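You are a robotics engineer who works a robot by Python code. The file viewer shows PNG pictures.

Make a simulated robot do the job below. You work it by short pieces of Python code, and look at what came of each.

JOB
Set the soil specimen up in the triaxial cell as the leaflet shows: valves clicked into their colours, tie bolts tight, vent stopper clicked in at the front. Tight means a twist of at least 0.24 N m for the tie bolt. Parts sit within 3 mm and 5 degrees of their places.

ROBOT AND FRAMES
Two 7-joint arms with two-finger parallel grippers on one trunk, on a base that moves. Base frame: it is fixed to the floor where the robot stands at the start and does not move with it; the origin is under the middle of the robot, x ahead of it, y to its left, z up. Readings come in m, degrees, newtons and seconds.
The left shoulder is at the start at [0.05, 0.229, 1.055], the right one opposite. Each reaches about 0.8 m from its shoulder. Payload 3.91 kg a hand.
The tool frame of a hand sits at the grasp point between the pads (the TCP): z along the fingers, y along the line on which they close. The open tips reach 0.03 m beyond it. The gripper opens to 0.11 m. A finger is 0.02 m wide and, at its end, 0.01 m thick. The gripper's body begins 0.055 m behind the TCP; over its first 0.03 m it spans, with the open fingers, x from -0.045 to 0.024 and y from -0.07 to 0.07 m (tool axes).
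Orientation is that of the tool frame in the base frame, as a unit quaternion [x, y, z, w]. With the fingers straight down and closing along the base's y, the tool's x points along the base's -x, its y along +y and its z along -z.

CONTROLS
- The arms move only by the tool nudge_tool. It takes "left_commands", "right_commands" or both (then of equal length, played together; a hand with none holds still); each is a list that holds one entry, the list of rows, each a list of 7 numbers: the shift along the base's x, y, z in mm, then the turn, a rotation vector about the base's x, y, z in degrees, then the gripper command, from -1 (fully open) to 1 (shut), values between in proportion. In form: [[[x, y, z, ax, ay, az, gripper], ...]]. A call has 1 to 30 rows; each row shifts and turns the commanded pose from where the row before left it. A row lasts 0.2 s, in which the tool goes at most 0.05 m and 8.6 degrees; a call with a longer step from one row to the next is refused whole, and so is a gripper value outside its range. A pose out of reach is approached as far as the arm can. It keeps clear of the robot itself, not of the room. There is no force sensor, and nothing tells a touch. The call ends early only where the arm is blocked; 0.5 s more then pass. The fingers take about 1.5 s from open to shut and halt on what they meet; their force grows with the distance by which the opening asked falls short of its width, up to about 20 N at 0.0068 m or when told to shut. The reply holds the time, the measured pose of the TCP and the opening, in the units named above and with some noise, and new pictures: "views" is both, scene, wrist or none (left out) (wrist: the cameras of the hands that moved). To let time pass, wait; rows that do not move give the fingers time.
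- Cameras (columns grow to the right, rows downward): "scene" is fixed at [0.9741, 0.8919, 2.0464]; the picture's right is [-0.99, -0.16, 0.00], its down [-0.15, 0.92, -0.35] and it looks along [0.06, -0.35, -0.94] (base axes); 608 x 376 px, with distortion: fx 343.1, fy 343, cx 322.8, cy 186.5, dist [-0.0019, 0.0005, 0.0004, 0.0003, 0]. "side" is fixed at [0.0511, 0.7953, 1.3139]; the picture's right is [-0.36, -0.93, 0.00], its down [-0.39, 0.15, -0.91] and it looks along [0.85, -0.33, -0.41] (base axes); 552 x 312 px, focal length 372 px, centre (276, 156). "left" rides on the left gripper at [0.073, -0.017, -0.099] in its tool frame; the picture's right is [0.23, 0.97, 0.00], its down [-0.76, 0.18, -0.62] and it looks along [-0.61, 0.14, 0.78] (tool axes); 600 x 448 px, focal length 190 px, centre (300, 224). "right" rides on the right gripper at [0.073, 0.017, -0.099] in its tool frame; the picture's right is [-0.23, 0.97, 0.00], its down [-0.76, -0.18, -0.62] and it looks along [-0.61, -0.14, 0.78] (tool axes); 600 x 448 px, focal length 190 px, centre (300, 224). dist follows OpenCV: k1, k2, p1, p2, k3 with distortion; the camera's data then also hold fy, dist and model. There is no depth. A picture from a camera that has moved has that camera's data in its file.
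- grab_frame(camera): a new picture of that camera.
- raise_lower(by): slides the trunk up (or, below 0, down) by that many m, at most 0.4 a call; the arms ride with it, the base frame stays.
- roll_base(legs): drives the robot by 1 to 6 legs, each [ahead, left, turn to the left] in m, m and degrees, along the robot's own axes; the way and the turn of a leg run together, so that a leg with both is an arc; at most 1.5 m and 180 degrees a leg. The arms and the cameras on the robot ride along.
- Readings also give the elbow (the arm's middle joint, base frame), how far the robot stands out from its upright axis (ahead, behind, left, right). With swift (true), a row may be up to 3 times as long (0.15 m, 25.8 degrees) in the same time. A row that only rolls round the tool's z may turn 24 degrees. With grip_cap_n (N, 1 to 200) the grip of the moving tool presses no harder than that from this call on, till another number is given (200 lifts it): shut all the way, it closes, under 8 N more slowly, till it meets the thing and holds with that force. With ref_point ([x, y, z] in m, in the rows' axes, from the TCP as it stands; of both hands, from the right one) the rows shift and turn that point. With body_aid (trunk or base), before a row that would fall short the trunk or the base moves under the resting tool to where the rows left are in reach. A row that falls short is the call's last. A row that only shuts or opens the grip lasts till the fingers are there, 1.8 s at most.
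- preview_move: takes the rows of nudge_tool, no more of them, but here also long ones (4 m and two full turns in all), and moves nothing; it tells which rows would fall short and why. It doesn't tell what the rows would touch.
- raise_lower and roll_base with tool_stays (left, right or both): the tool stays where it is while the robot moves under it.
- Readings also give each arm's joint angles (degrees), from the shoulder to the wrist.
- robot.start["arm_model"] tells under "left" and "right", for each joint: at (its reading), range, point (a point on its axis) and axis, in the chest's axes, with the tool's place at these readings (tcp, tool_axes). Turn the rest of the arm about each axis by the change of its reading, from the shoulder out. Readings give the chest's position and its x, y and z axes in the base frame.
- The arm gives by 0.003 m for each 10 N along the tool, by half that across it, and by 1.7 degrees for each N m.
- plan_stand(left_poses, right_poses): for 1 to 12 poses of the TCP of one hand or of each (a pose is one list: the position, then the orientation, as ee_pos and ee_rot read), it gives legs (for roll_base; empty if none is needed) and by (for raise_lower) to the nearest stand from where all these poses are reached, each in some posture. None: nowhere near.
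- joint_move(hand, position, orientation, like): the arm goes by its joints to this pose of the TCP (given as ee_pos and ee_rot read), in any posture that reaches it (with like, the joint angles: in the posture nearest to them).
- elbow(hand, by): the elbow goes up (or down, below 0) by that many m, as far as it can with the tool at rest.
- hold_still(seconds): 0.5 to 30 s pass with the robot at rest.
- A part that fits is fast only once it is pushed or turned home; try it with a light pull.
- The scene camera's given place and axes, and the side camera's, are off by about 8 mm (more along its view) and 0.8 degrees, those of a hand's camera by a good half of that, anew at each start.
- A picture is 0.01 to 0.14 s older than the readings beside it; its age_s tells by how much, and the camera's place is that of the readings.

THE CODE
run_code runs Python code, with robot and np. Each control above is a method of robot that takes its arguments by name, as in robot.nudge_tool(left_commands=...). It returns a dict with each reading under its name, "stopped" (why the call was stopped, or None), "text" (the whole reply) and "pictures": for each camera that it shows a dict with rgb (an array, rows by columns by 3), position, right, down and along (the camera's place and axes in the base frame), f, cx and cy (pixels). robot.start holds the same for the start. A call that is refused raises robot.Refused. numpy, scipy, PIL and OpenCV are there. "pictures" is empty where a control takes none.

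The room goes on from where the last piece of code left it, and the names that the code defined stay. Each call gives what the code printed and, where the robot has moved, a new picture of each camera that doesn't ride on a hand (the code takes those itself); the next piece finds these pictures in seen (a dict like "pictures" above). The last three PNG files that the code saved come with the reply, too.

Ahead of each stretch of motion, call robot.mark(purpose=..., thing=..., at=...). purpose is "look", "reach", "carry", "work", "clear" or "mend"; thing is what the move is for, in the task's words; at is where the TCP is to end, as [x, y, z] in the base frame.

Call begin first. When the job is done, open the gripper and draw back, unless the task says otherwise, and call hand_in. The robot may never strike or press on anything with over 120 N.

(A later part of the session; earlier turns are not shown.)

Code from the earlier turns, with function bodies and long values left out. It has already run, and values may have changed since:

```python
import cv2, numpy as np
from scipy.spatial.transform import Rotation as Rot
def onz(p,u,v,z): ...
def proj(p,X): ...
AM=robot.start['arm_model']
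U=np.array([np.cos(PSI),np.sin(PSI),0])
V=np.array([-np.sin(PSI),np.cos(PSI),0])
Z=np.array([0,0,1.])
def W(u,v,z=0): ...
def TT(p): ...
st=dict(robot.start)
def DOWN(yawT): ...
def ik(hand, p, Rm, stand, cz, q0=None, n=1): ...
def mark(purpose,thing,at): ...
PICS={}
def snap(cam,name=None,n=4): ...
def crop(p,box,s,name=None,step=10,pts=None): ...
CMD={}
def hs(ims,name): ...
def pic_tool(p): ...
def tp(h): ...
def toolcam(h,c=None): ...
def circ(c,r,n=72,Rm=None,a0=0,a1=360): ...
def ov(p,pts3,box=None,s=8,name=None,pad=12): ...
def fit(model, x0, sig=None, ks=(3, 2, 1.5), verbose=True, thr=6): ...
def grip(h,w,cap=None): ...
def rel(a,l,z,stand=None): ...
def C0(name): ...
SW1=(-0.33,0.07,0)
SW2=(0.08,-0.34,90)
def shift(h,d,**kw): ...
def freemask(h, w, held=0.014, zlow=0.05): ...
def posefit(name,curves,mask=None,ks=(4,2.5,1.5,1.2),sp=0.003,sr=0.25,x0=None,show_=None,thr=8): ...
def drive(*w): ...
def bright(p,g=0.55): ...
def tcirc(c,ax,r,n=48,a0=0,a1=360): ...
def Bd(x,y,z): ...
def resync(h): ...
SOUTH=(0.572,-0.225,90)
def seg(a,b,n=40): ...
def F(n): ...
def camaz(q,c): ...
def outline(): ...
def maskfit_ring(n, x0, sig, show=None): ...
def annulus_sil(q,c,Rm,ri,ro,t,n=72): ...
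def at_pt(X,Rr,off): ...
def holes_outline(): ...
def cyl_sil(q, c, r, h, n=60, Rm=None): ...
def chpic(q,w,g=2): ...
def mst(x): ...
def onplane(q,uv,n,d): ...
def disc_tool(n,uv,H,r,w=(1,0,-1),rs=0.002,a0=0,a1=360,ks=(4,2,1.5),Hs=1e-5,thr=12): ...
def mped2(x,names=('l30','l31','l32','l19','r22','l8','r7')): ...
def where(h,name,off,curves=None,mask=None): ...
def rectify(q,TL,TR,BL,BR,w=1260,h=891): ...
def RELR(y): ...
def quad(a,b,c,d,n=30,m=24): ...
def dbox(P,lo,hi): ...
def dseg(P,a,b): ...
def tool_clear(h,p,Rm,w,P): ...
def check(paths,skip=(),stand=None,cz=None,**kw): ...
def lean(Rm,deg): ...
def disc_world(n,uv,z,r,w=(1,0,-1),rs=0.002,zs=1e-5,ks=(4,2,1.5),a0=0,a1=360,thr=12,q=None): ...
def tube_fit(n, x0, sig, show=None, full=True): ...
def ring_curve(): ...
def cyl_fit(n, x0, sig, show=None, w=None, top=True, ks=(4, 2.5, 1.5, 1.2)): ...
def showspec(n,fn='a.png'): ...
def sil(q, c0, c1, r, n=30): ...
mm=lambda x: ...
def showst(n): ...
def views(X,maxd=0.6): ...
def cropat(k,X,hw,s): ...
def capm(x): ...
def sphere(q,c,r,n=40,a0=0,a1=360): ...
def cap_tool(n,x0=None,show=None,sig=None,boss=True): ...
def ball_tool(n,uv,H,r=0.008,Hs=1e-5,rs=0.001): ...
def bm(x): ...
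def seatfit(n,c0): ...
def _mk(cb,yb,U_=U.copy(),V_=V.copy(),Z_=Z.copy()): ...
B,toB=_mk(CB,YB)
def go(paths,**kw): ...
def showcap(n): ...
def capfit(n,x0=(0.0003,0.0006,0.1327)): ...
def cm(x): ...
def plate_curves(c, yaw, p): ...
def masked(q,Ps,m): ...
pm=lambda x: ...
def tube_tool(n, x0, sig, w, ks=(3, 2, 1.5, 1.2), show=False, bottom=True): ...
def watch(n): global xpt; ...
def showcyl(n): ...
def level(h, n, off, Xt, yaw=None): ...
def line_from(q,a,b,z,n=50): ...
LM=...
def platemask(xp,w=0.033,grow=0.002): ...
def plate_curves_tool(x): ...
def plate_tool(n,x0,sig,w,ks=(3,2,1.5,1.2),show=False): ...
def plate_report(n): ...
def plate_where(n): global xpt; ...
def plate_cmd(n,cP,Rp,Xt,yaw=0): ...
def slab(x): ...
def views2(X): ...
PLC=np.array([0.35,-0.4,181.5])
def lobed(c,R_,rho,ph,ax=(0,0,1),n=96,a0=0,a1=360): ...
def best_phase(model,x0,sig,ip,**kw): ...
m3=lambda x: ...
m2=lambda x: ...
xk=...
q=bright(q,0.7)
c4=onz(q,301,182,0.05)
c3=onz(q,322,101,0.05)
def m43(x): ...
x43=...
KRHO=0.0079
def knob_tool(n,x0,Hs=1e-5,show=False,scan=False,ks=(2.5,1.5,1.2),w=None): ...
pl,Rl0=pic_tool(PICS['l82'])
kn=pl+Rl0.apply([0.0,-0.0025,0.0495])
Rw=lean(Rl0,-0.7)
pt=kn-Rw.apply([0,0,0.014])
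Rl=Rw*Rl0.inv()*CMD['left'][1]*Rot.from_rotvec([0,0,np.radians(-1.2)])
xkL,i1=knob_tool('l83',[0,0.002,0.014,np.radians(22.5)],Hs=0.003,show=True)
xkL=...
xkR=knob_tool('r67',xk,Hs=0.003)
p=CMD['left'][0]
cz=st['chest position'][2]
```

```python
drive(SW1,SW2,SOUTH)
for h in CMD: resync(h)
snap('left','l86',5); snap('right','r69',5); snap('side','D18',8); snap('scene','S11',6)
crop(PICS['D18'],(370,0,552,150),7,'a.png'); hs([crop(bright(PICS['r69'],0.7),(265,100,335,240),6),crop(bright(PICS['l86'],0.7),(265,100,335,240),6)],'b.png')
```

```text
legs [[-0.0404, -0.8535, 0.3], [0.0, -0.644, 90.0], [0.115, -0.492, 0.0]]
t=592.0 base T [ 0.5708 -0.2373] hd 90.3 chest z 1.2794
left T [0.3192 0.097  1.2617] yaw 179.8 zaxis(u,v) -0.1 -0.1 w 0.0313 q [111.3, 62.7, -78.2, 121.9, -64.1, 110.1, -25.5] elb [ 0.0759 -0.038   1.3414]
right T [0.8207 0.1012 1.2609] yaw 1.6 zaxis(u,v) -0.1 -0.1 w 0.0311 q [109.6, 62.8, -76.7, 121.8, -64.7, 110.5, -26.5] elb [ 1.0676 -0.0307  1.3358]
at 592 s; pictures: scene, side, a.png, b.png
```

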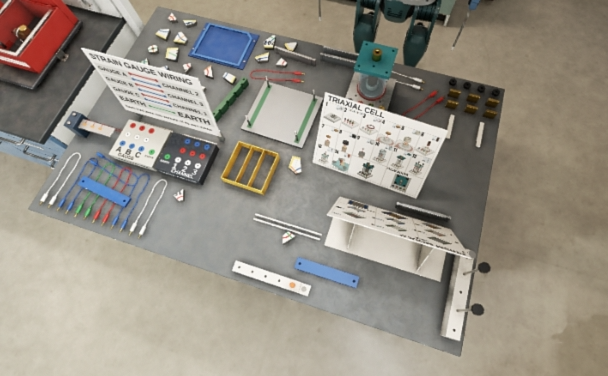

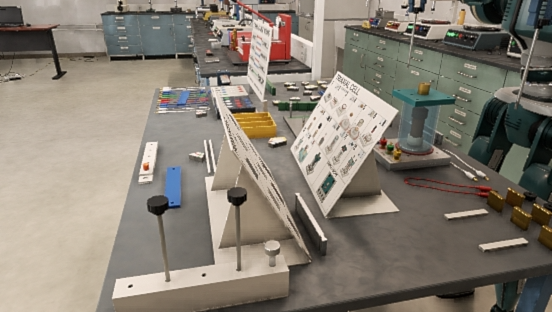

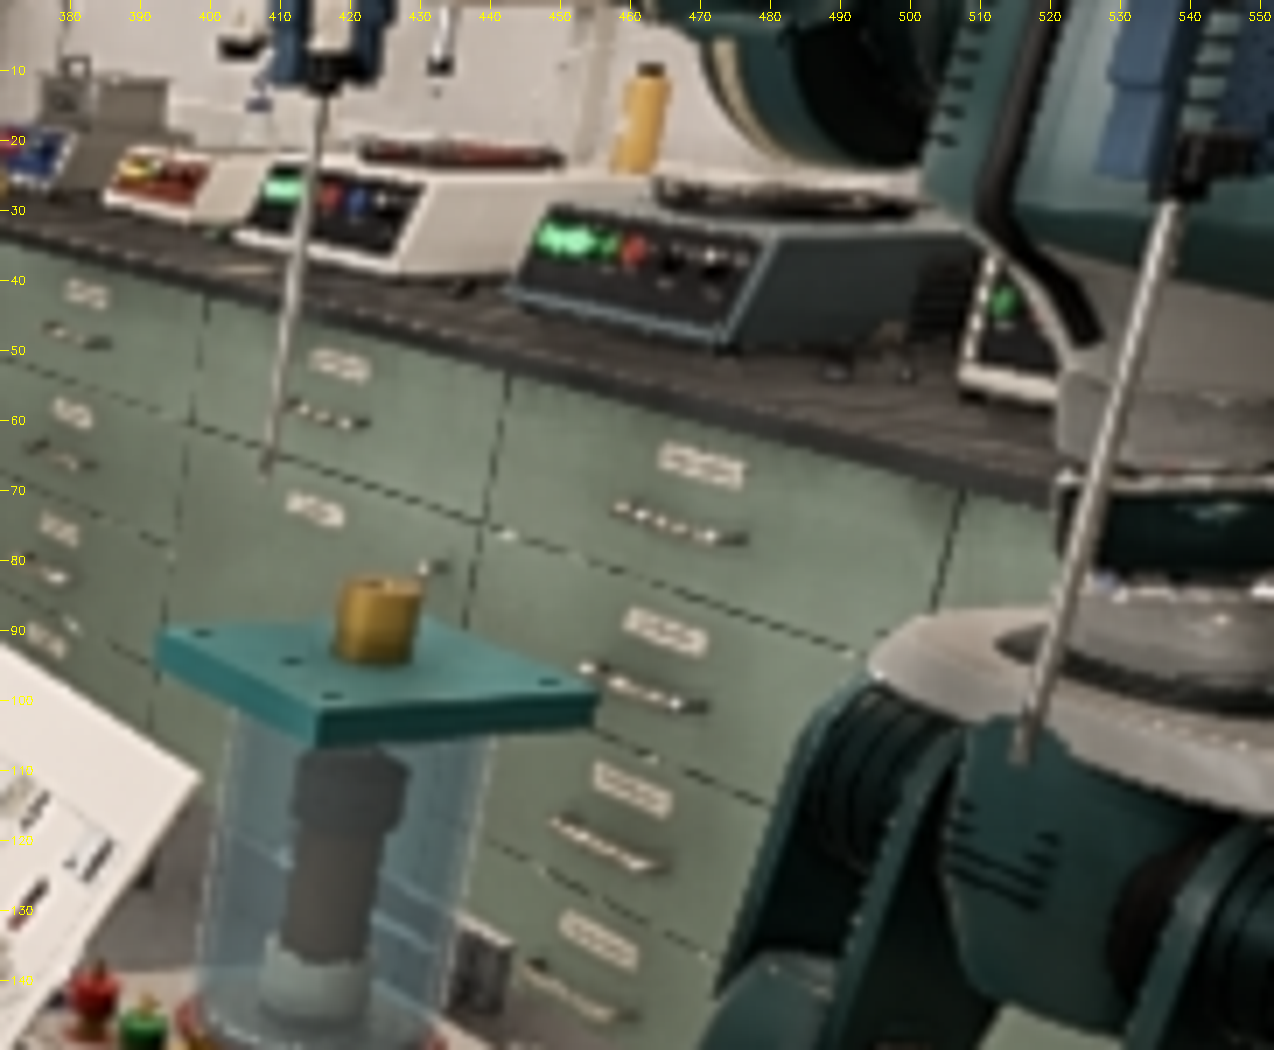

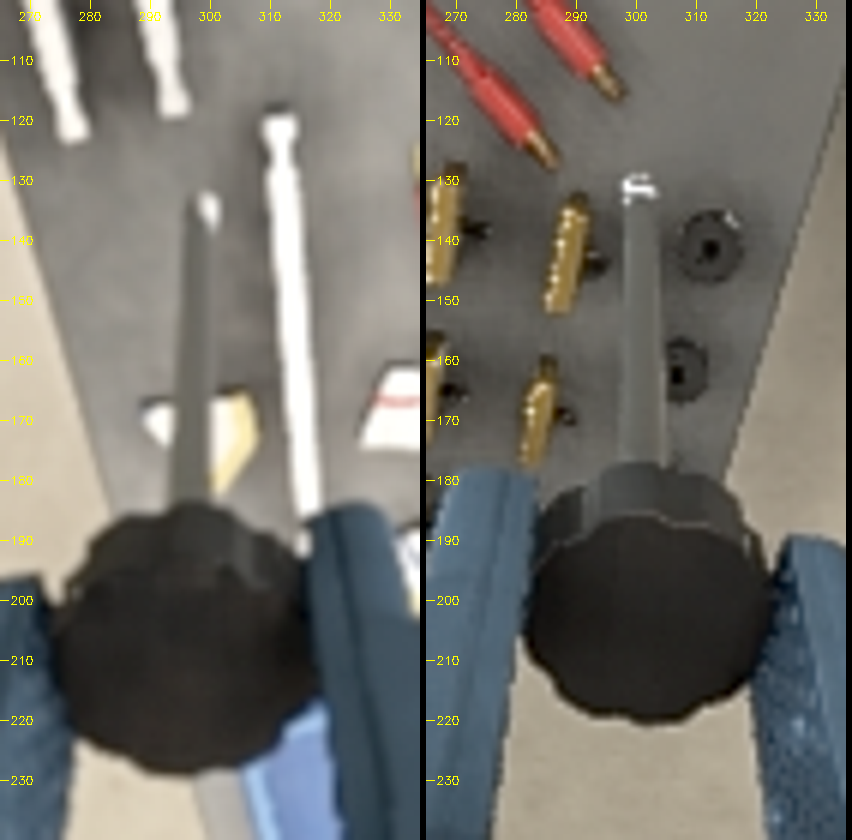

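```python
q=C0('D18')
def zon(q,P,v_):
    zs=np.linspace(0.98,1.3,3201); uv=proj(q,np.c_[np.full(3201,P[0]),np.full(3201,P[1]),zs]); i=np.argmin(np.abs(uv[:,1]-v_)); return round(zs[i],4),uv[i,0].round(1)
print('left',TT(tp('left')[0]),[zon(q,tp('left')[0],v_) for v_ in(19,24.5,28.3,109.3)])
print('right',TT(tp('right')[0]),[zon(q,tp('right')[0],v_) for v_ in(7.8,11.3,13.3,68.5)])
def shaft_curves(q,top,tip,r,a=0.30,b=0.97):
    ax=(tip-top)/np.linalg.norm(tip-top); d=q['position']-top; d=d-ax*(d@ax); L=np.linalg.norm(d); d/=L; e=np.cross(ax,d); ca=r/L; sa=np.sqrt(1-ca*ca)
    out=[seg(top+(tip-top)*a+r*(ca*d+s*sa*e),top+(tip-top)*b+r*(ca*d+s*sa*e),30) for s in(-1,1)]
    t=np.radians(np.linspace(-60,60,12)); out.append(tip-ax*0.0005+r*0.92*(np.cos(t)[:,None]*d+np.sin(t)[:,None]*e)); return out
BL=0.212
def bolt_tool(n,xk,tip0,show=False,rs=0.0005,r0=0.0038):
    h=PICS[n]['cam']; q=toolcam(h); q['rgb']=PICS[n]['rgb']; q=bright(q,0.7); top=np.array(xk[:3])
    mm=lambda x:[(q,P) for P in shaft_curves(q,top,np.array([x[0],x[1],top[2]+BL]),x[2])]
    x=fit(mm,[tip0[0],tip0[1],r0],[.004,.004,rs],ks=(2,1.5,1.2),thr=3,verbose=False); tip=np.array([x[0],x[1],top[2]+BL]); print(n,'tip',(tip*1e3).round(2),'r %.2f'%(x[2]*1e3),'lean x,y',np.degrees((tip-top)[:2]/BL).round(2))
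    return (tip,ov(q,[P for _,P in mm(x)],None,12,pad=10)) if show else tip
xkL=knob_tool('l85',xkL,Hs=0.003); xkL2=knob_tool('l86',xkL,Hs=0.003); xkR2=knob_tool('r69',xkR,Hs=0.003)
ims=[]
for n,xk_ in(('l85',xkL),('l86',xkL),('r67',xkR),('r69',xkR)):
    t,im=bolt_tool(n,xk_,(0,0),show=True); ims.append(im)
hs(ims,'a.png')
```

```text
left [0.3188 0.0971 1.2621] [(np.float64(1.2448), np.float64(540.1)), (np.float64(1.2329), np.float64(538.6)), (np.float64(1.2246), np.float64(537.5)), (np.float64(1.0305), np.float64(514.9))]
right [0.8229 0.1031 1.2602] [(np.float64(1.2448), np.float64(415.8)), (np.float64(1.2334), np.float64(415.3)), (np.float64(1.2269), np.float64(415.0)), (np.float64(1.0349), np.float64(406.9))]
l85 knob [-0.99  0.22 17.59] phase 23.5
l86 knob [-0.86  0.33 17.56] phase 23.5
r69 knob [-1.16 -0.51 16.71] phase 23.1
l85 tip [  0.51  -0.24 229.59] r 3.51 lean x,y [ 0.41 -0.12]
l86 tip [ -4.69   1.35 229.59] r 4.14 lean x,y [-1.   0.3]
r67 tip [  0.9    0.32 227.47] r 3.65 lean x,y [0.37 0.18]
r69 tip [ -1.91  -1.35 227.47] r 3.02 lean x,y [-0.39 -0.27]
at 592 s; pictures: a.png
```

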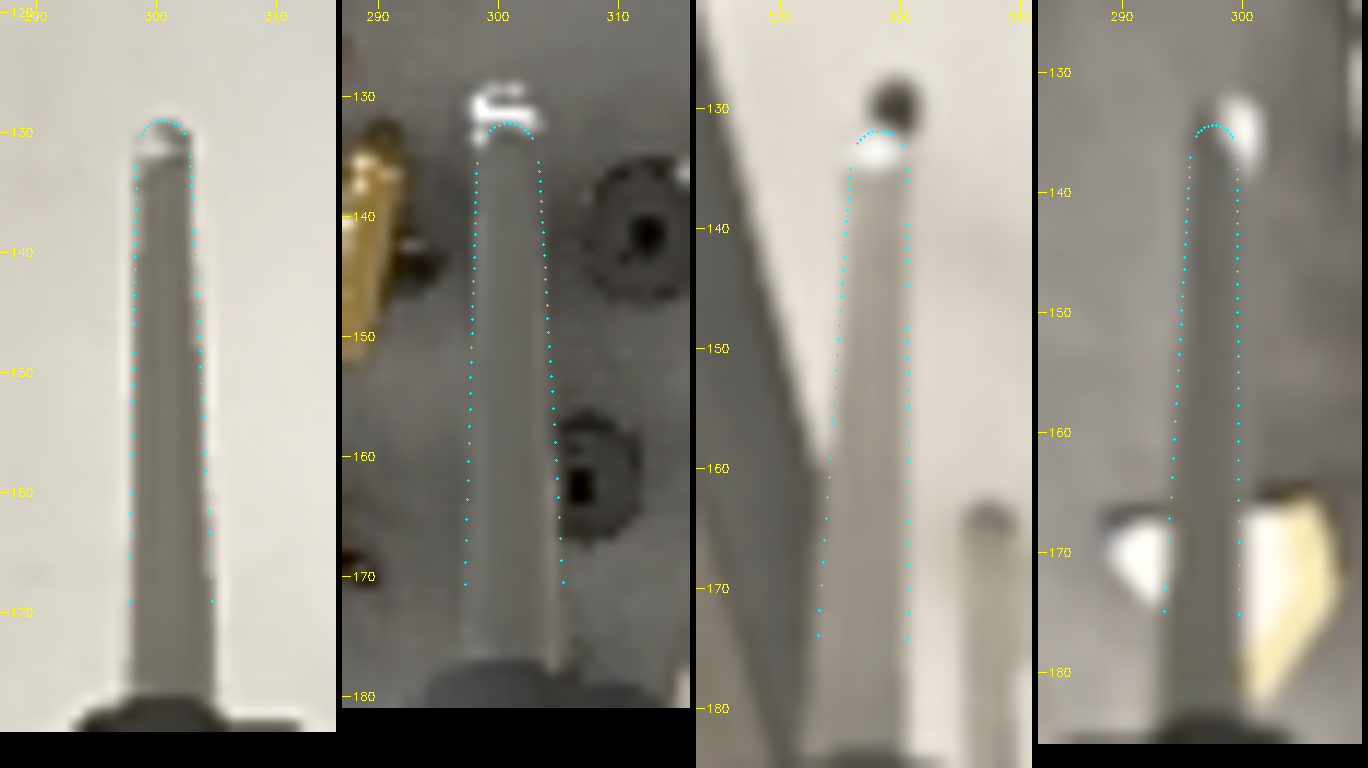

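```python
BL=0.213; PLY=0.0
def PB(x,y,z=0): return B(PLC[0]+x,PLC[1]+y,PLC[2]+z)
PLACED=[]
def visible(q,P,w,held):
    # which points are not hidden by the plate, its boss, placed knobs or the hand
    o=q['position']; ok=np.ones(len(P),bool); Pb=np.array([toB(p_) for p_ in P]); ob=toB(o)
    for z_ in(PLC[2]-0.5,PLC[2]-17):
        t=(z_-ob[2])/(Pb[:,2]-ob[2]); Xy=ob+(Pb-ob)*t[:,None]; ok&=~((t<0.995)&(np.abs(Xy[:,0]-PLC[0])<69)&(np.abs(Xy[:,1]-PLC[1])<69))
    for cx,cy,r_,z0,z1 in [(0,0,19,PLC[2],PLC[2]+33),(0,0,30,20,140)]+[(a,b,18,PLC[2]+5,PLC[2]+24) for a,b in PLACED]+[(a,b,6,0,165) for a,b in PLACED]:
        for z_ in np.linspace(z0,z1,8):
            t=(z_-ob[2])/(Pb[:,2]-ob[2]); Xy=ob+(Pb-ob)*t[:,None]; ok&=~((t<0.99)&(np.hypot(Xy[:,0]-cx,Xy[:,1]-cy)<r_))
    return ok
def cellcurves():
    s=66.85; out=[seg(PB(a*s-b*(s-4),b*s-a*(s-4)),PB(a*s+b*(s-4),b*s+a*(s-4)),50) for a,b in((1,0),(-1,0),(0,1),(0,-1))]
    out+=[circ(PB(i*52,j*52),0.00463,24) for i in(-1,1) for j in(-1,1) if (i*52,j*52) not in PLACED]+[circ(PB(0,38.1),0.00438,24),circ(PB(0,0,32.5),0.0172,48)]
    return out+outline()+LM
def boltmask(h,w,xk=None,tip=None):
    m=freemask(h,w,0); q=toolcam(h)
    if xk is not None:
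        P=np.vstack([tcirc(np.array(xk[:3])+[0,0,z_],[0,0,1],0.018,20) for z_ in(0,0.014)]); cv2.fillConvexPoly(m,cv2.convexHull(proj(q,P).round().astype(np.int32)),0)
    if tip is not None:
        P=np.vstack([tcirc(np.array(xk[:3])+[0,0,0.02],[0,0,1],0.006,12),tcirc(tip,[0,0,1],0.008,12)]); cv2.fillConvexPoly(m,cv2.convexHull(proj(q,P).round().astype(np.int32)),0)
    return m
def cellfit(n,mask,show_=None,**kw):
    q=C0(n); cs=[]
    for P in cellcurves():
        ok=visible(q,P,0,0); idx=np.flatnonzero(ok)
        for run in np.split(idx,np.flatnonzero(np.diff(idx)>1)+1):
            if len(run)>5: cs.append(P[run])
    return posefit(n,cs,mask=mask,show_=show_,**kw)
xkR=np.array([-0.0005,-0.0003,0.0157,np.radians(22.5)]); tipR=np.array([0.0005,0.0002,xkR[2]+BL])
Rr=DOWN(140); tgt=at_pt(PB(52,52,5),Rr,tipR); print(TT(tgt)); assert abs(tgt[2]-1.242)<0.003
p=CMD['right'][0]
path={'right':[((p+tgt)/2*[1,1,0]+Z*1.26,DOWN(70)),(tgt*[1,1,0]+Z*1.258,DOWN(135)),(tgt,Rr)]}; check(path)
mark('carry','tie bolt',B(52,52,220))
go(path,v=0.036,wv=8.2,rad=0.02)
snap('right','r70',6); pf,Rf=cellfit('r70',boltmask('right',0.031,xkR,tipR),'b.png'); print('tip',toB(pf+Rf.apply(tipR)).round(2))
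snap('side','D19',8)
hs([crop(PICS['r70'],(280,110,320,160),16),crop(PICS['D19'],(385,65,425,105),16)],'a.png')
```

```text
[0.624  0.242  1.2418]
right ik err 0 end q [ 100.   18.  -76.   82.  -83.  108. -164.] elbow [0.876 0.11  1.336] []
19 rows right at [0.6237 0.2416 1.2413] yaw 141.3 err mm(u,v,z) -0.3 -0.4 -0.5 deg [ 0.13 -0.19  1.26] w 0.0311 q [105.4, 19.3, -84.0, 83.4, -76.7, 102.7, -164.7]
r70 TCP in base frame [ 50.23  48.65 412.85] tilt(u,v) 0.37 0.12 yaw 141.19 | read [ 50.4  48.9 409.3] n 474 med px 0.22
tip [ 51.98  48.64 184.16]
at 596 s; pictures: scene, side, b.png, a.png
```

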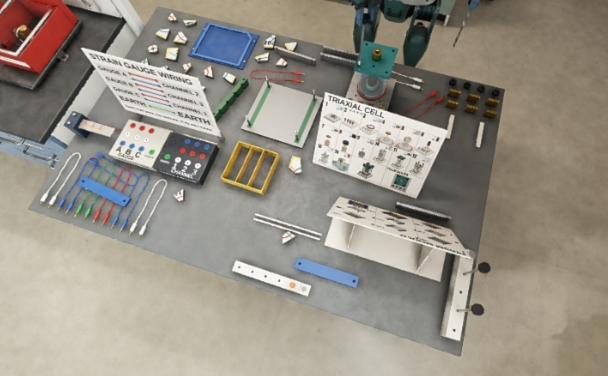

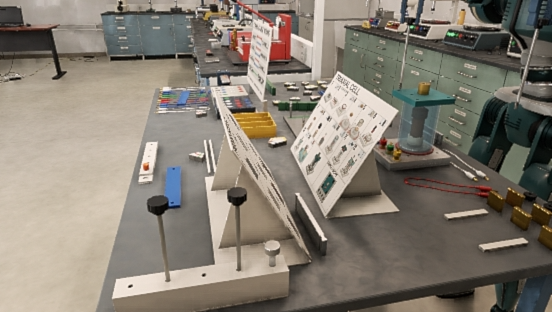

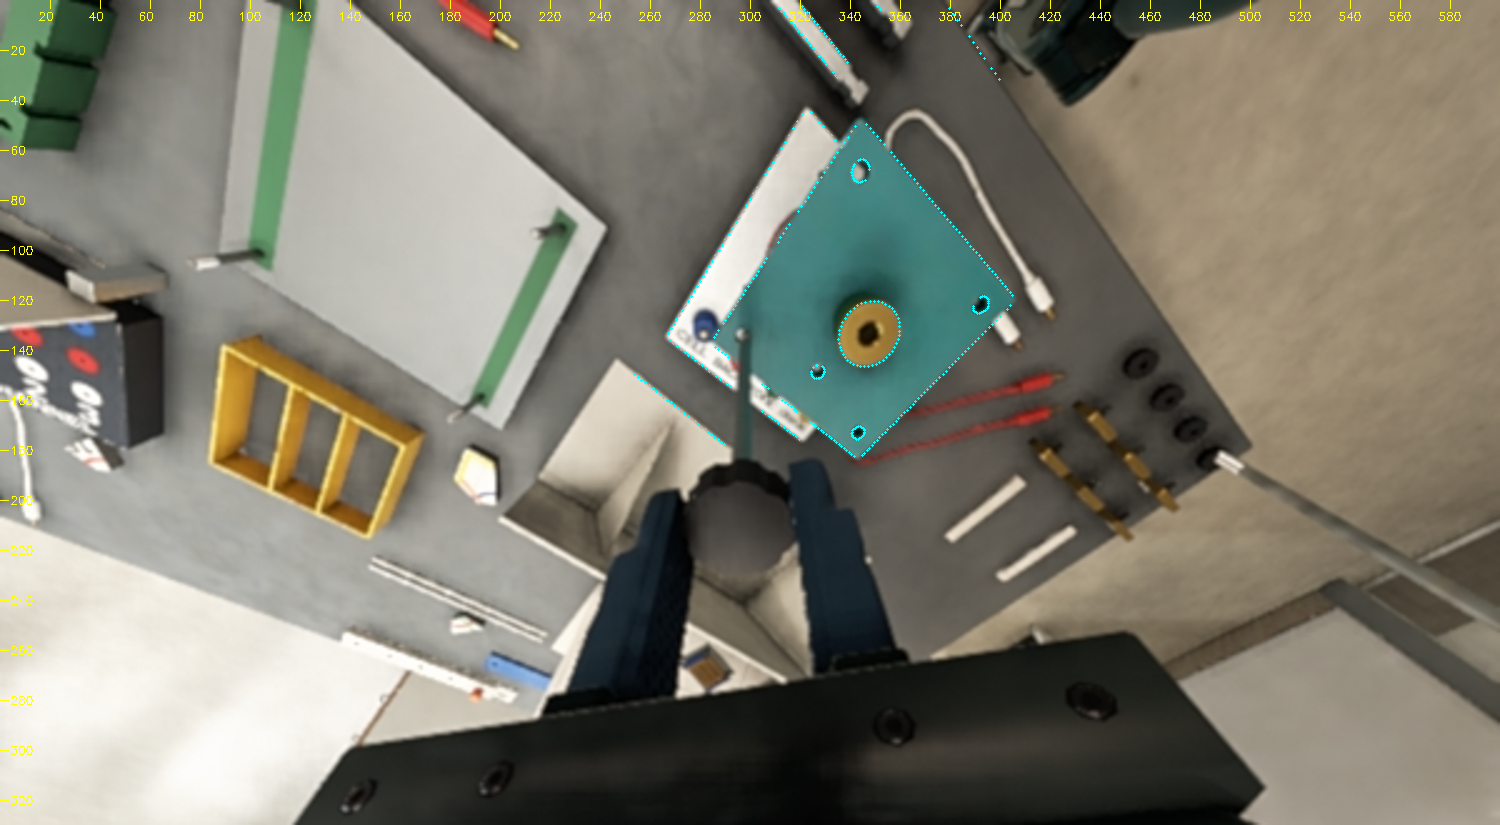

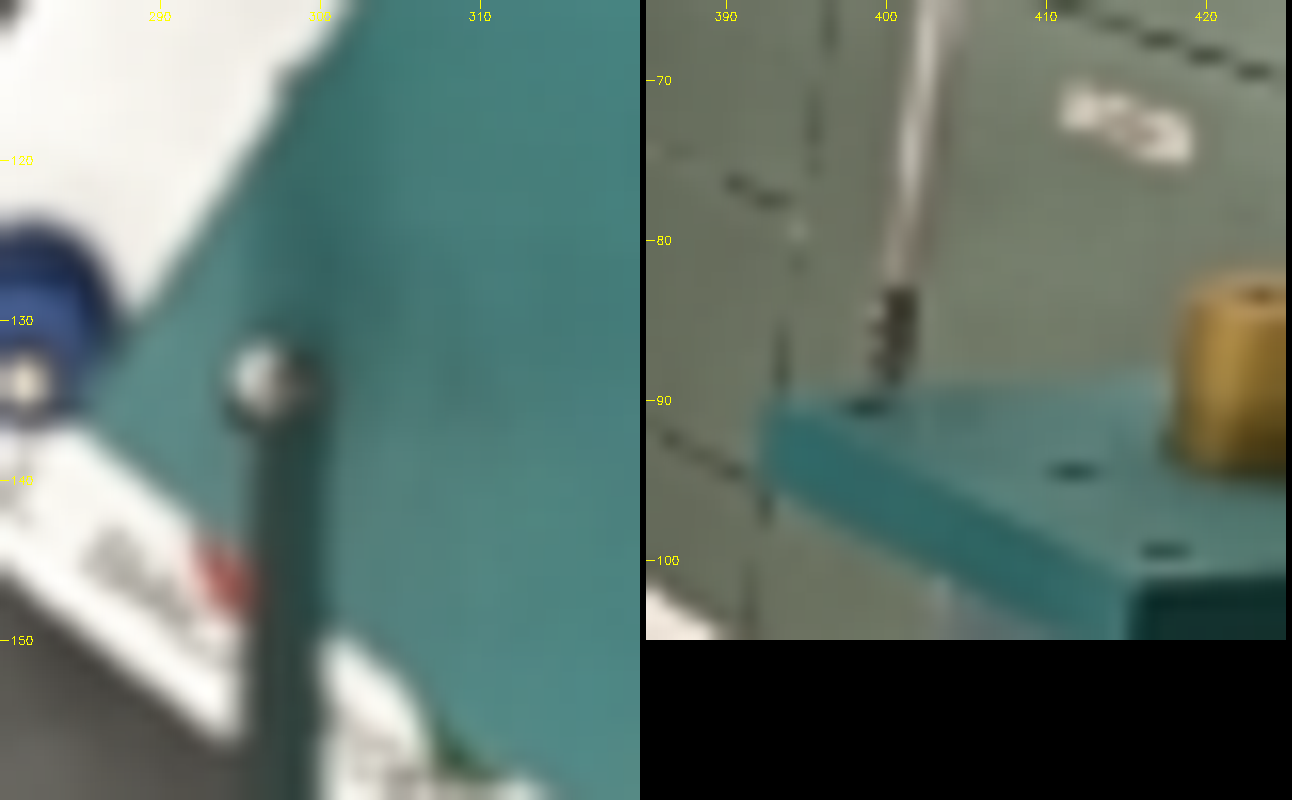

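```python
def side_check(n,hole,tipw,topw,zs=(25,120)):
    q=C0(n); c=PB(*hole); qq=chpic(q,(0.5,0.5,0.0),1)
    # where the hole and the shaft lie across the side camera's view
    uv=proj(q,c); g=q['rgb'].astype(float).mean(2); from scipy.ndimage import map_coordinates as mc
    xs=np.linspace(-3.5,3.5,29); ys=np.linspace(-0.8,0.8,5); I=np.array([[mc(g,[[uv[1]+y-.5],[uv[0]+x-.5]],order=1)[0] for x in xs] for y in ys]).mean(0); w=np.clip(np.percentile(I,80)-I-2,0,None); dh=(w@xs)/w.sum()
    return dh
def show_tip(n,hole,xk,tip,sn=None,fn='a.png'):
    q=F(n); pf,Rf=PICS[n]['ftcp']; tw=pf+Rf.apply(tip); kw=pf+Rf.apply(xk[:3]); uv=proj(q,PB(*hole)).round().astype(int); box=(uv[0]-14,uv[1]-14,uv[0]+14,uv[1]+22)
    P=[circ(PB(*hole),0.00463,16)]+[c[::3] for c in shaft_curves(q,kw,tw,0.0036,0.6,1.0)]
    ims=[crop(bright(q,0.7),box,16),ov(bright(q,0.7),P,box,16)]
    if sn:
        qd=C0(sn); uv=proj(qd,PB(*hole)).round().astype(int); ims.append(ov(qd,[circ(PB(*hole),0.00463,10)]+[c[::3] for c in shaft_curves(qd,kw,tw,0.0036,0.6,1.0)],(uv[0]-12,uv[1]-28,uv[0]+14,uv[1]+8),16))
    hs(ims,fn)
show_tip('r70',(52,52),xkR,tipR,'D19')
xx=knob_tool('r70',xkR,Hs=0.003); print(U,V)
```

```text
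r70 knob [-0.14 -0.1  14.6 ] phase 22.9
[ 0.9895 -0.1444  0.    ] [0.1444 0.9895 0.    ]
at 596 s; pictures: a.png
```

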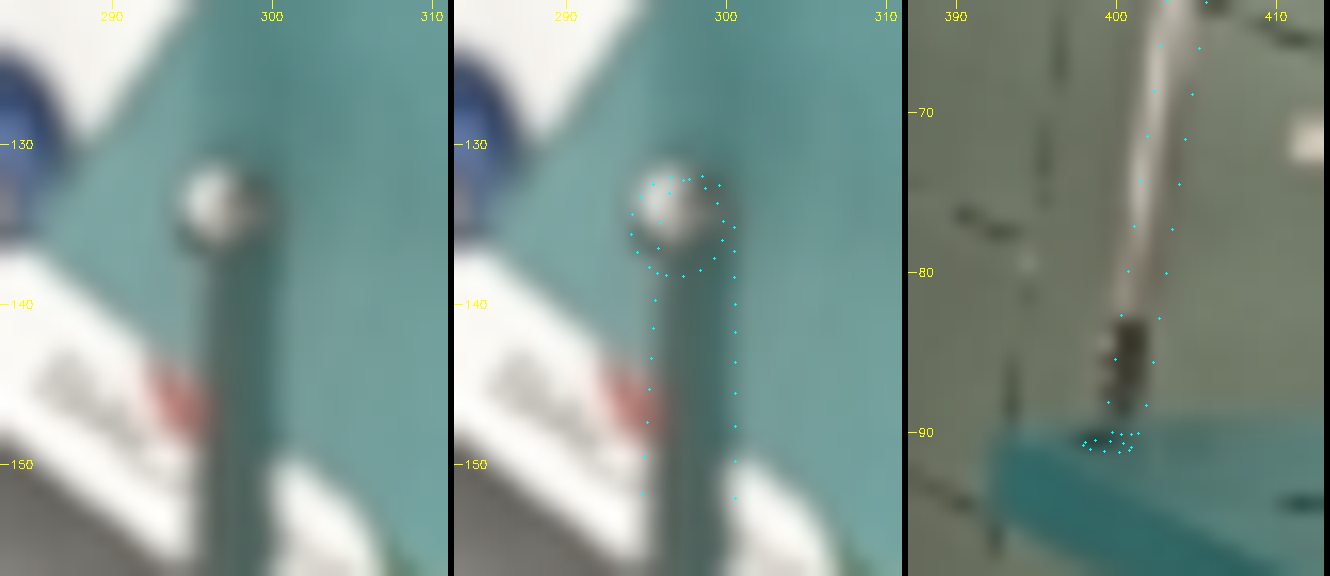

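```python
def cellcurves(q=None,plate_only=False):
    s=66.85; out=[]; o=toB(q['position'])-PLC
    for a,b in((1,0),(-1,0),(0,1),(0,-1)):
        z_=-17.3 if o[0]*a+o[1]*b>s else 0
        out.append(seg(PB(a*s-b*(s-4),b*s-a*(s-4),z_),PB(a*s+b*(s-4),b*s+a*(s-4),z_),50))
    edges=out; out=[circ(PB(i*52,j*52),0.00463,24) for i in(-1,1) for j in(-1,1) if (i*52,j*52) not in PLACED]+[circ(PB(0,38.1),0.00438,24)]
    az=camaz(q,PB(0,0)); out+=[circ(PB(0,0,32.5),0.0172,30,a0=az+100,a1=az+260)]
    return edges,out+([] if plate_only else outline()+LM)
def cellfit(n,mask,show_=None,plate_only=False,**kw):
    q=C0(n); edges,rest=cellcurves(q,plate_only); cs=list(edges)
    for P in rest:
        ok=visible(q,P,0,0) if toB(P[0])[2]<PLC[2]+20 else np.ones(len(P),bool); idx=np.flatnonzero(ok)
        for run in np.split(idx,np.flatnonzero(np.diff(idx)>1)+1):
            if len(run)>5: cs.append(P[run])
    return posefit(n,cs,mask=mask,show_=show_,**kw)
mB=boltmask('right',0.031,xkR,tipR)
for po in(True,False):
    pf,Rf=cellfit('r70',mB,plate_only=po); print('tip',toB(pf+Rf.apply(tipR)).round(2),'hole px',proj(F('r70'),PB(52,52)).round(2))
q=F('r70'); e,r_=cellcurves(q); ov(q,e+r_[:6]+outline(),(260,35,415,190),7,'b.png')
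show_tip('r70',(52,52),xkR,tipR,'D19')
```

```text
r70 TCP in base frame [ 51.18  49.19 413.97] tilt(u,v) 0.35 0.01 yaw 141.21 | read [ 50.4  48.9 409.3] n 291 med px 0.19
tip [ 52.83  48.77 185.28] hole px [297.43 135.32]
r70 TCP in base frame [ 52.01  48.94 413.81] tilt(u,v) 0.14 0.07 yaw 141.20 | read [ 50.4  48.9 409.3] n 458 med px 0.24
tip [ 52.84  48.73 185.11] hole px [297.41 135.36]
at 596 s; pictures: b.png, a.png
```

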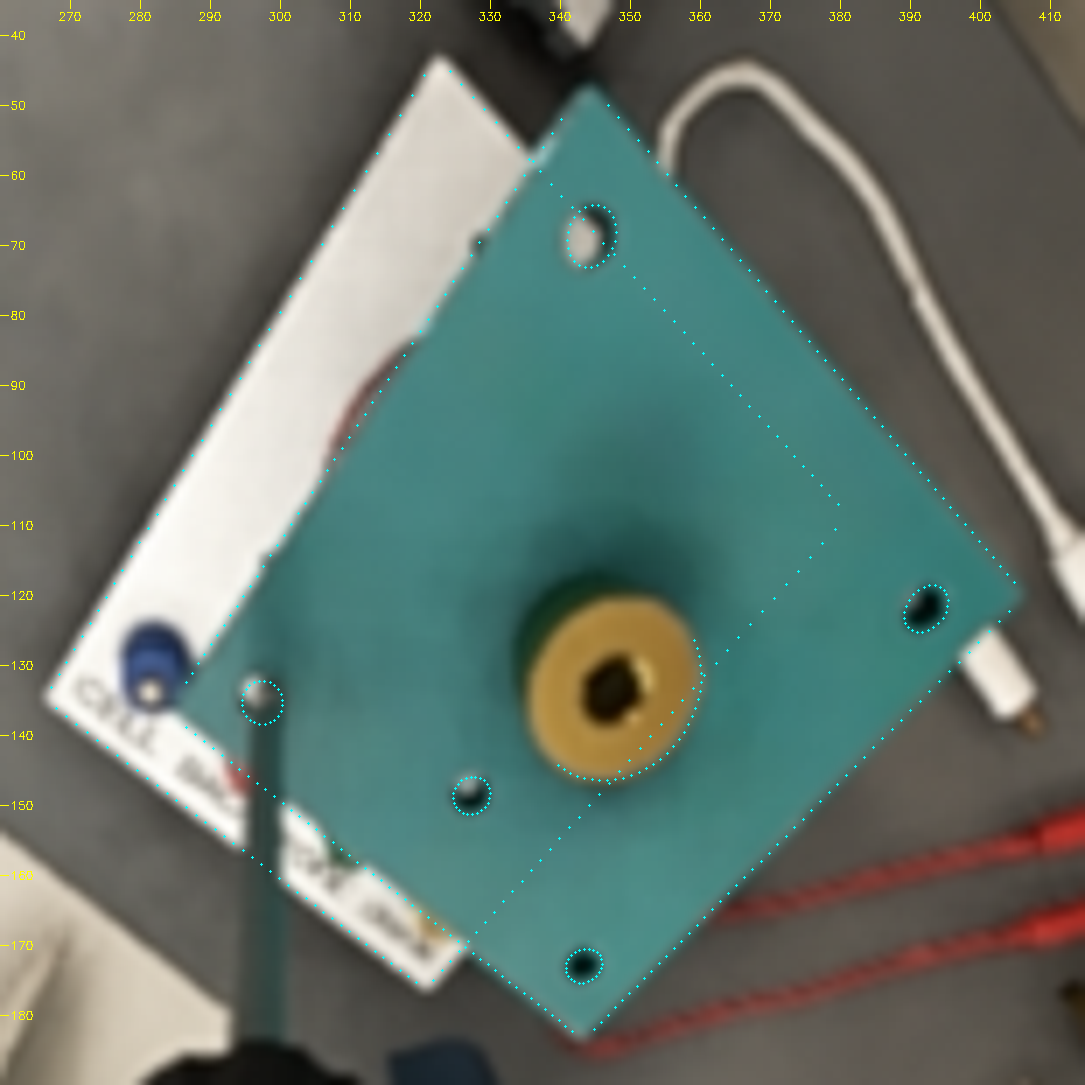

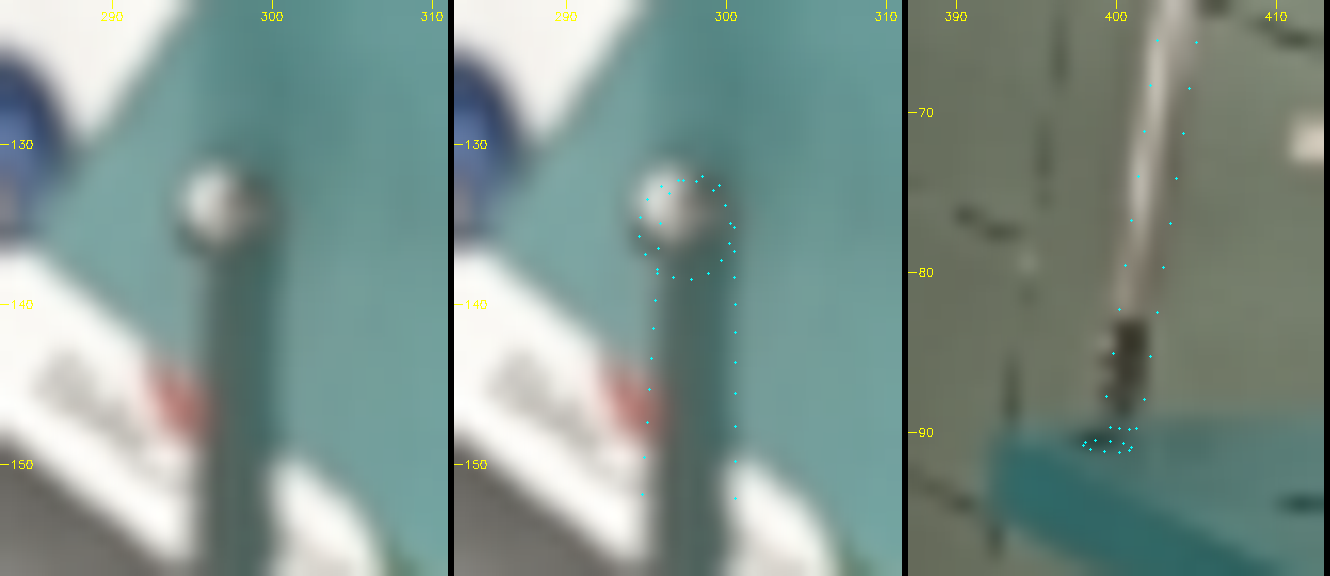

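```python
shift('right',Bd(0.15,2.9,-1.0),v=0.003)
snap('right','r71',8); snap('side','D20',10)
pf,Rf=cellfit('r71',mB); print('tip',toB(pf+Rf.apply(tipR)).round(2),'hole px',proj(F('r71'),PB(52,52)).round(2))
show_tip('r71',(52,52),xkR,tipR,'D20')
```

```text
3 rows right at [0.6223 0.2441 1.241 ] yaw 141.2 err mm(u,v,z) -1.9 -0.7 0.2 deg [ 0.12 -0.27  1.18] w 0.0311 q [105.3, 18.9, -84.1, 82.5, -77.0, 102.7, -165.1]
r71 TCP in base frame [ 50.9   52.05 413.29] tilt(u,v) 0.22 -0.00 yaw 141.14 | read [ 49.   51.4 409. ] n 454 med px 0.23
tip [ 52.02  51.56 184.6 ] hole px [298.07 133.6 ]
at 597 s; pictures: scene, side, a.png
```

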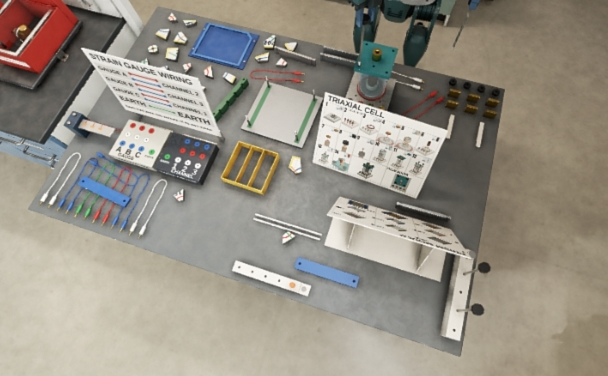

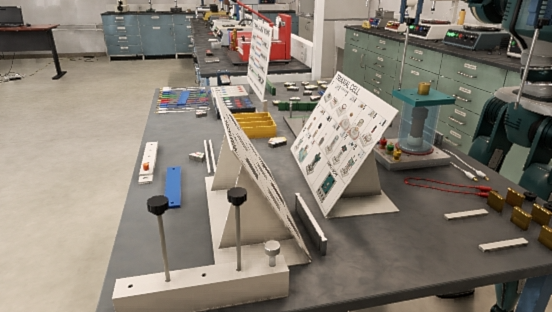

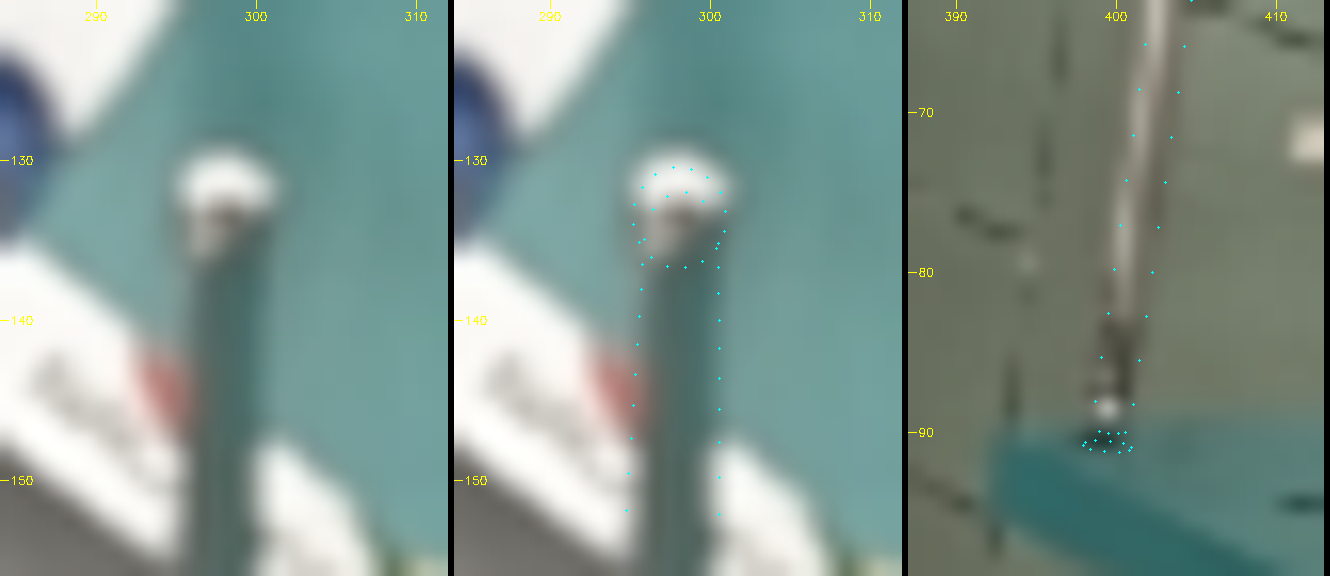

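```python
tipR=np.array([-0.0002,0.0002,xkR[2]+BL]); p=CMD['right'][0]
go({'right':[(p+Bd(0.8,-0.4,0),),(p+Bd(0.8,-0.4,-7),)]},v=0.003,rad=0.0004)
snap('right','r72',8); snap('side','D21',10)
pf,Rf=cellfit('r72',mB); print('tip',toB(pf+Rf.apply(tipR)).round(2),'chest',st['chest axes'][2]); knob_tool('r72',xkR,Hs=0.003)
show_tip('r72',(52,52),xkR,tipR,'D21')
```

```text
5 rows right at [0.6244 0.2444 1.2343] yaw 141.2 err mm(u,v,z) -0.5 -0.1 0.5 deg [ 0.13 -0.27  1.2 ] w 0.0311 q [104.7, 19.4, -84.3, 83.5, -77.4, 102.0, -164.9]
r72 TCP in base frame [ 52.2   51.54 406.17] tilt(u,v) 0.16 0.01 yaw 141.14 | read [ 51.2  51.6 402.3] n 448 med px 0.27
tip [ 52.56  51.56 177.47] chest [0.0, 0.0001, 1.0]
r72 knob [-0.39 -0.12 15.08] phase 22.2
at 598 s; pictures: scene, side, a.png
```

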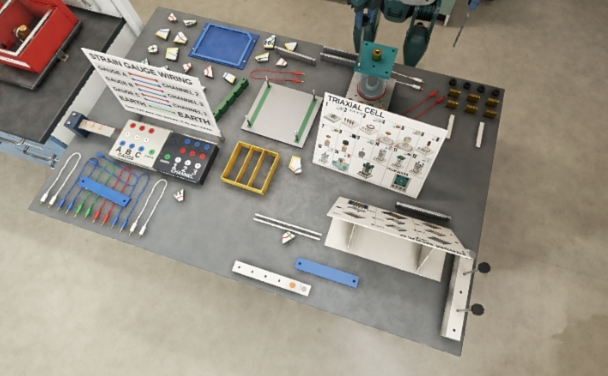

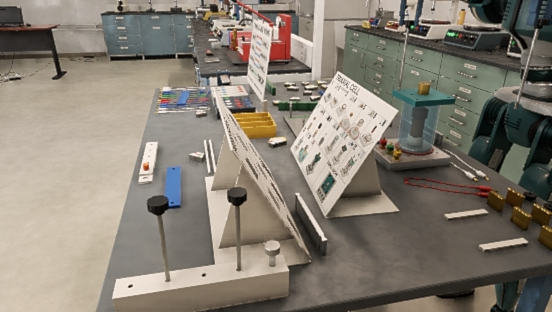

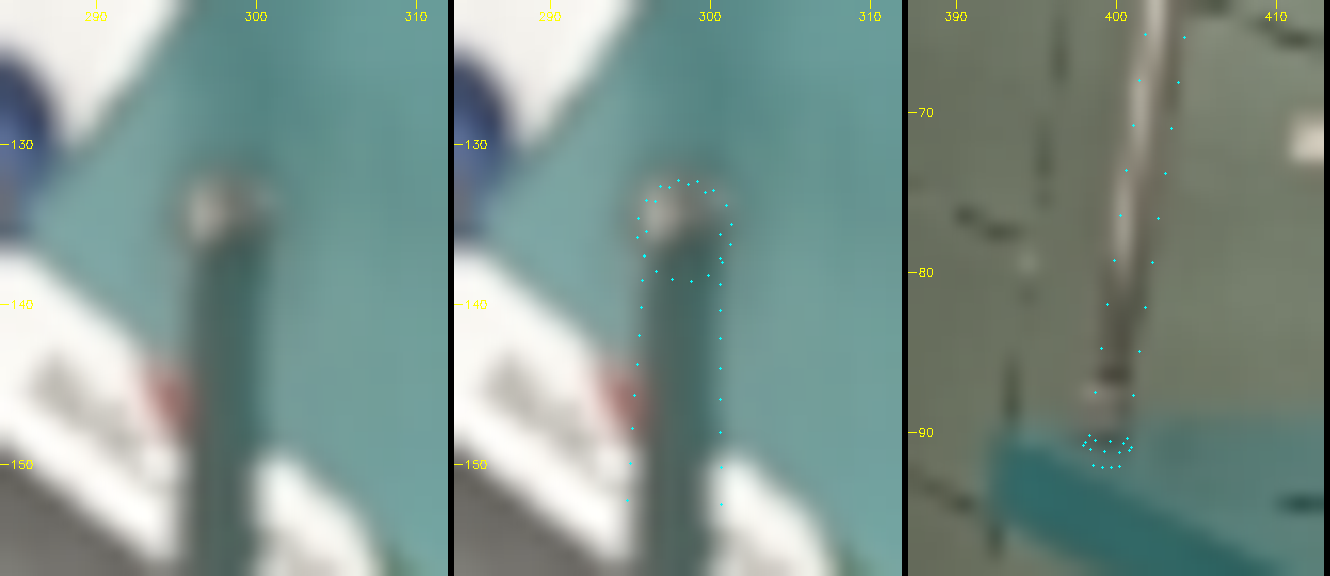

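```python
shift('right',Bd(-0.1,0.1,-110),v=0.016)
snap('right','r73',6); pf,Rf=cellfit('r73',mB); kw=toB(pf+Rf.apply(xkR[:3])); tw=toB(pf+Rf.apply(tipR)); print('knob',kw.round(2),'tip',tw.round(2),'chest',st['chest axes'][2])
def line_at(kw,tw,z_): return kw+(tw-kw)*(kw[2]-z_)/(kw[2]-tw[2])
print('at plate',line_at(kw,tw,173).round(2))
xx=knob_tool('r73',xkR,Hs=0.003); t_,im=bolt_tool('r73',xkR,tipR,show=True)
q=F('r73'); hs([crop(q,(255,80,345,200),7),ov(q,[circ(B(52,52,0),0.0042,12),circ(PB(52,52),0.00463,12)]+[c[::3] for c in shaft_curves(q,pf+Rf.apply(xkR[:3]),pf+Rf.apply(tipR),0.0036,0.3,1.0)],(255,80,345,200),7)],'a.png')
snap('side','D22',8); crop(PICS['D22'],(375,50,465,170),7,'b.png');
```

```text
9 rows right at [0.6232 0.2445 1.1236] yaw 141.2 err mm(u,v,z) -1.7 -0.1 -0.2 deg [ 0.13 -0.29  1.24] w 0.0311 q [95.7, 21.4, -91.2, 89.5, -84.9, 91.2, -162.9]
r73 TCP in base frame [ 51.4   50.63 295.69] tilt(u,v) 0.29 0.24 yaw 141.09 | read [ 49.9  51.7 291.6] n 338 med px 0.27
knob [ 51.28  51.24 279.99] tip [52.3  51.53 66.99] chest [0.0, 0.0001, 1.0]
at plate [ 51.8   51.39 173.  ]
r73 knob [-0.28 -0.21 15.18] phase 23.0
r73 tip [ -0.17   0.38 228.7 ] r 3.61 lean x,y [0.09 0.18]
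at 600 s; pictures: scene, side, a.png, b.png
```

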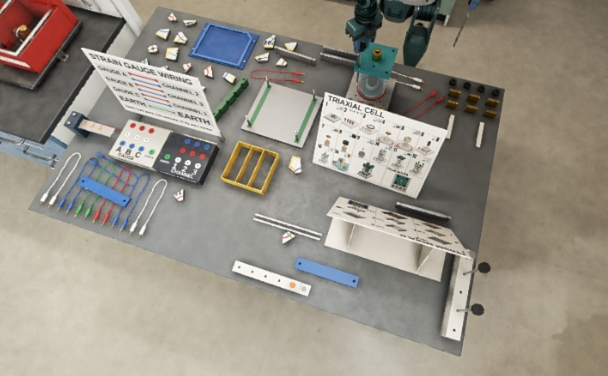

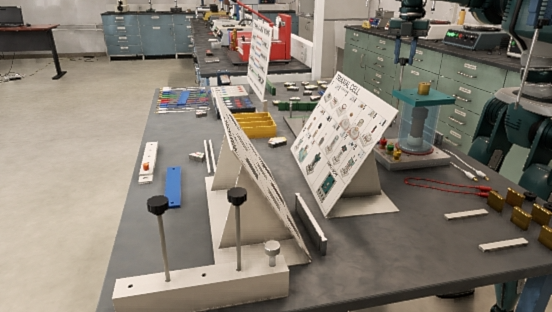

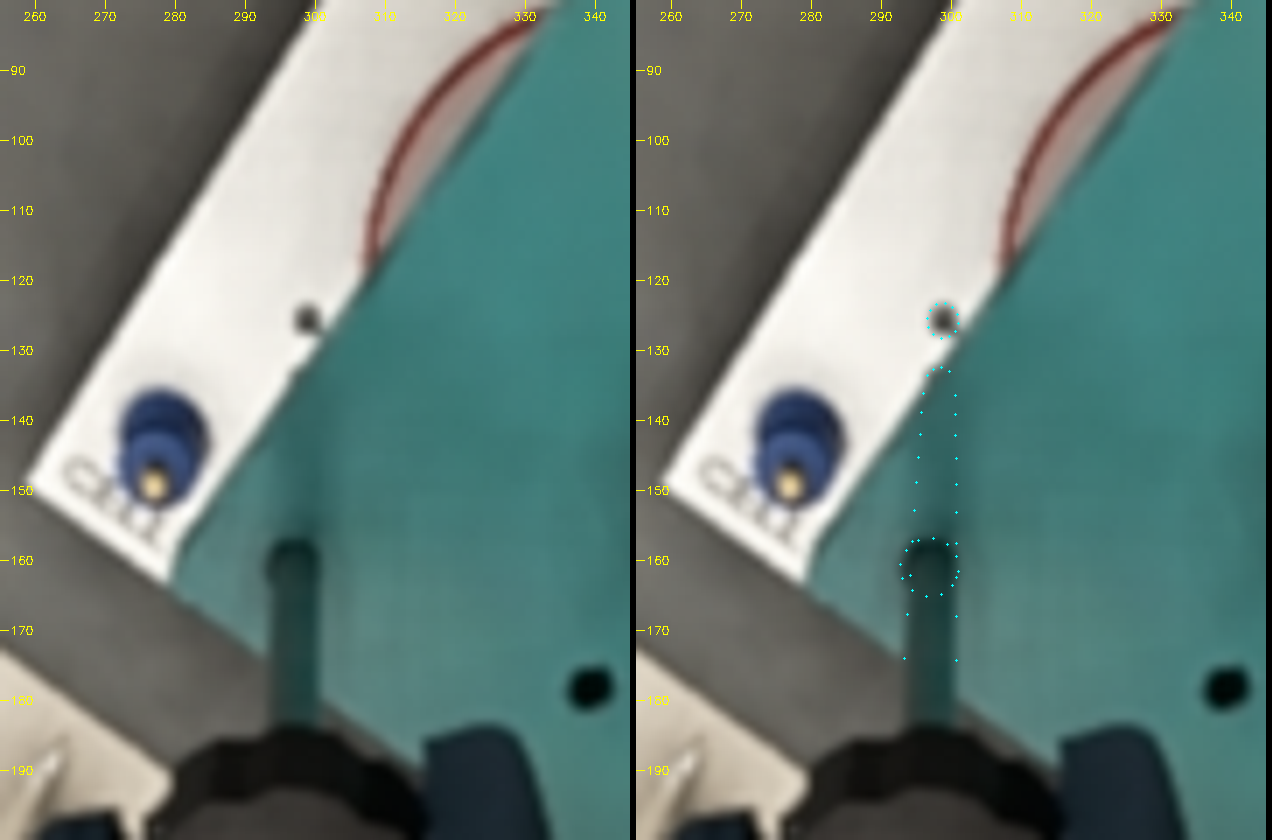

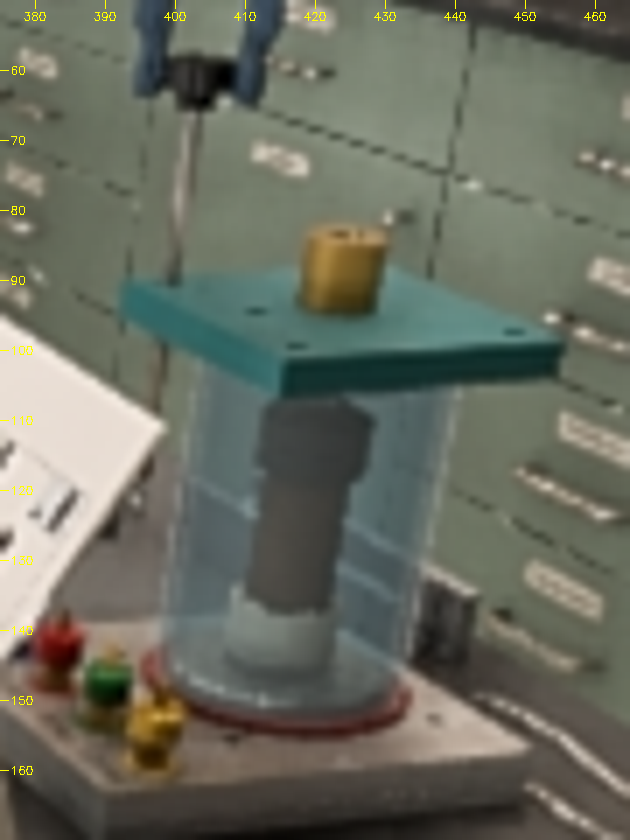

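```python
shift('right',Bd(0.3,0.3,3.5-tw[2]),v=0.014)
def bolt_state(h,n,hole,xk,tip,m,fn='a.png'):
    snap(h,n,6); pf,Rf=cellfit(n,m); kw=toB(pf+Rf.apply(xk[:3])); tw=toB(pf+Rf.apply(tip)); print('  knob',kw.round(2),'tip',tw.round(2),'at plate',line_at(kw,tw,173).round(2)[:2],'chest',st['chest axes'][2])
    q=F(n); uv=proj(q,B(*hole,0)).round().astype(int); box=(uv[0]-14,uv[1]-14,uv[0]+14,uv[1]+26)
    hs([crop(q,box,14),ov(q,[circ(B(*hole,0),0.0042,12)]+[c[::3] for c in shaft_curves(q,pf+Rf.apply(xk[:3]),pf+Rf.apply(tip),0.0036,0.5,1.0)],box,14),crop(bright(q,0.7),(240,100,360,240),4)],fn)
    return kw,tw
kw,tw=bolt_state('right','r74',(52,52),xkR,tipR,mB); xx=knob_tool('r74',xkR,Hs=0.003)
```

```text
7 rows right at [0.6252 0.2439 1.0596] yaw 141.2 err mm(u,v,z) 0.0 -1.0 -0.7 deg [ 0.08 -0.27  1.21] w 0.0311 q [89.8, 21.6, -94.6, 89.8, -90.4, 85.5, -162.7]
r74 TCP in base frame [ 52.39  50.63 232.46] tilt(u,v) 0.27 0.31 yaw 141.12 | read [ 51.9  51.2 227.6] n 289 med px 0.15
  knob [ 52.26  51.26 216.77] tip [53.17 51.82  3.77] at plate [52.45 51.38] chest [0.0, 0.0002, 1.0]
r74 knob [ 0.06 -0.05 14.65] phase 22.4
at 602 s; pictures: scene, side, a.png
```

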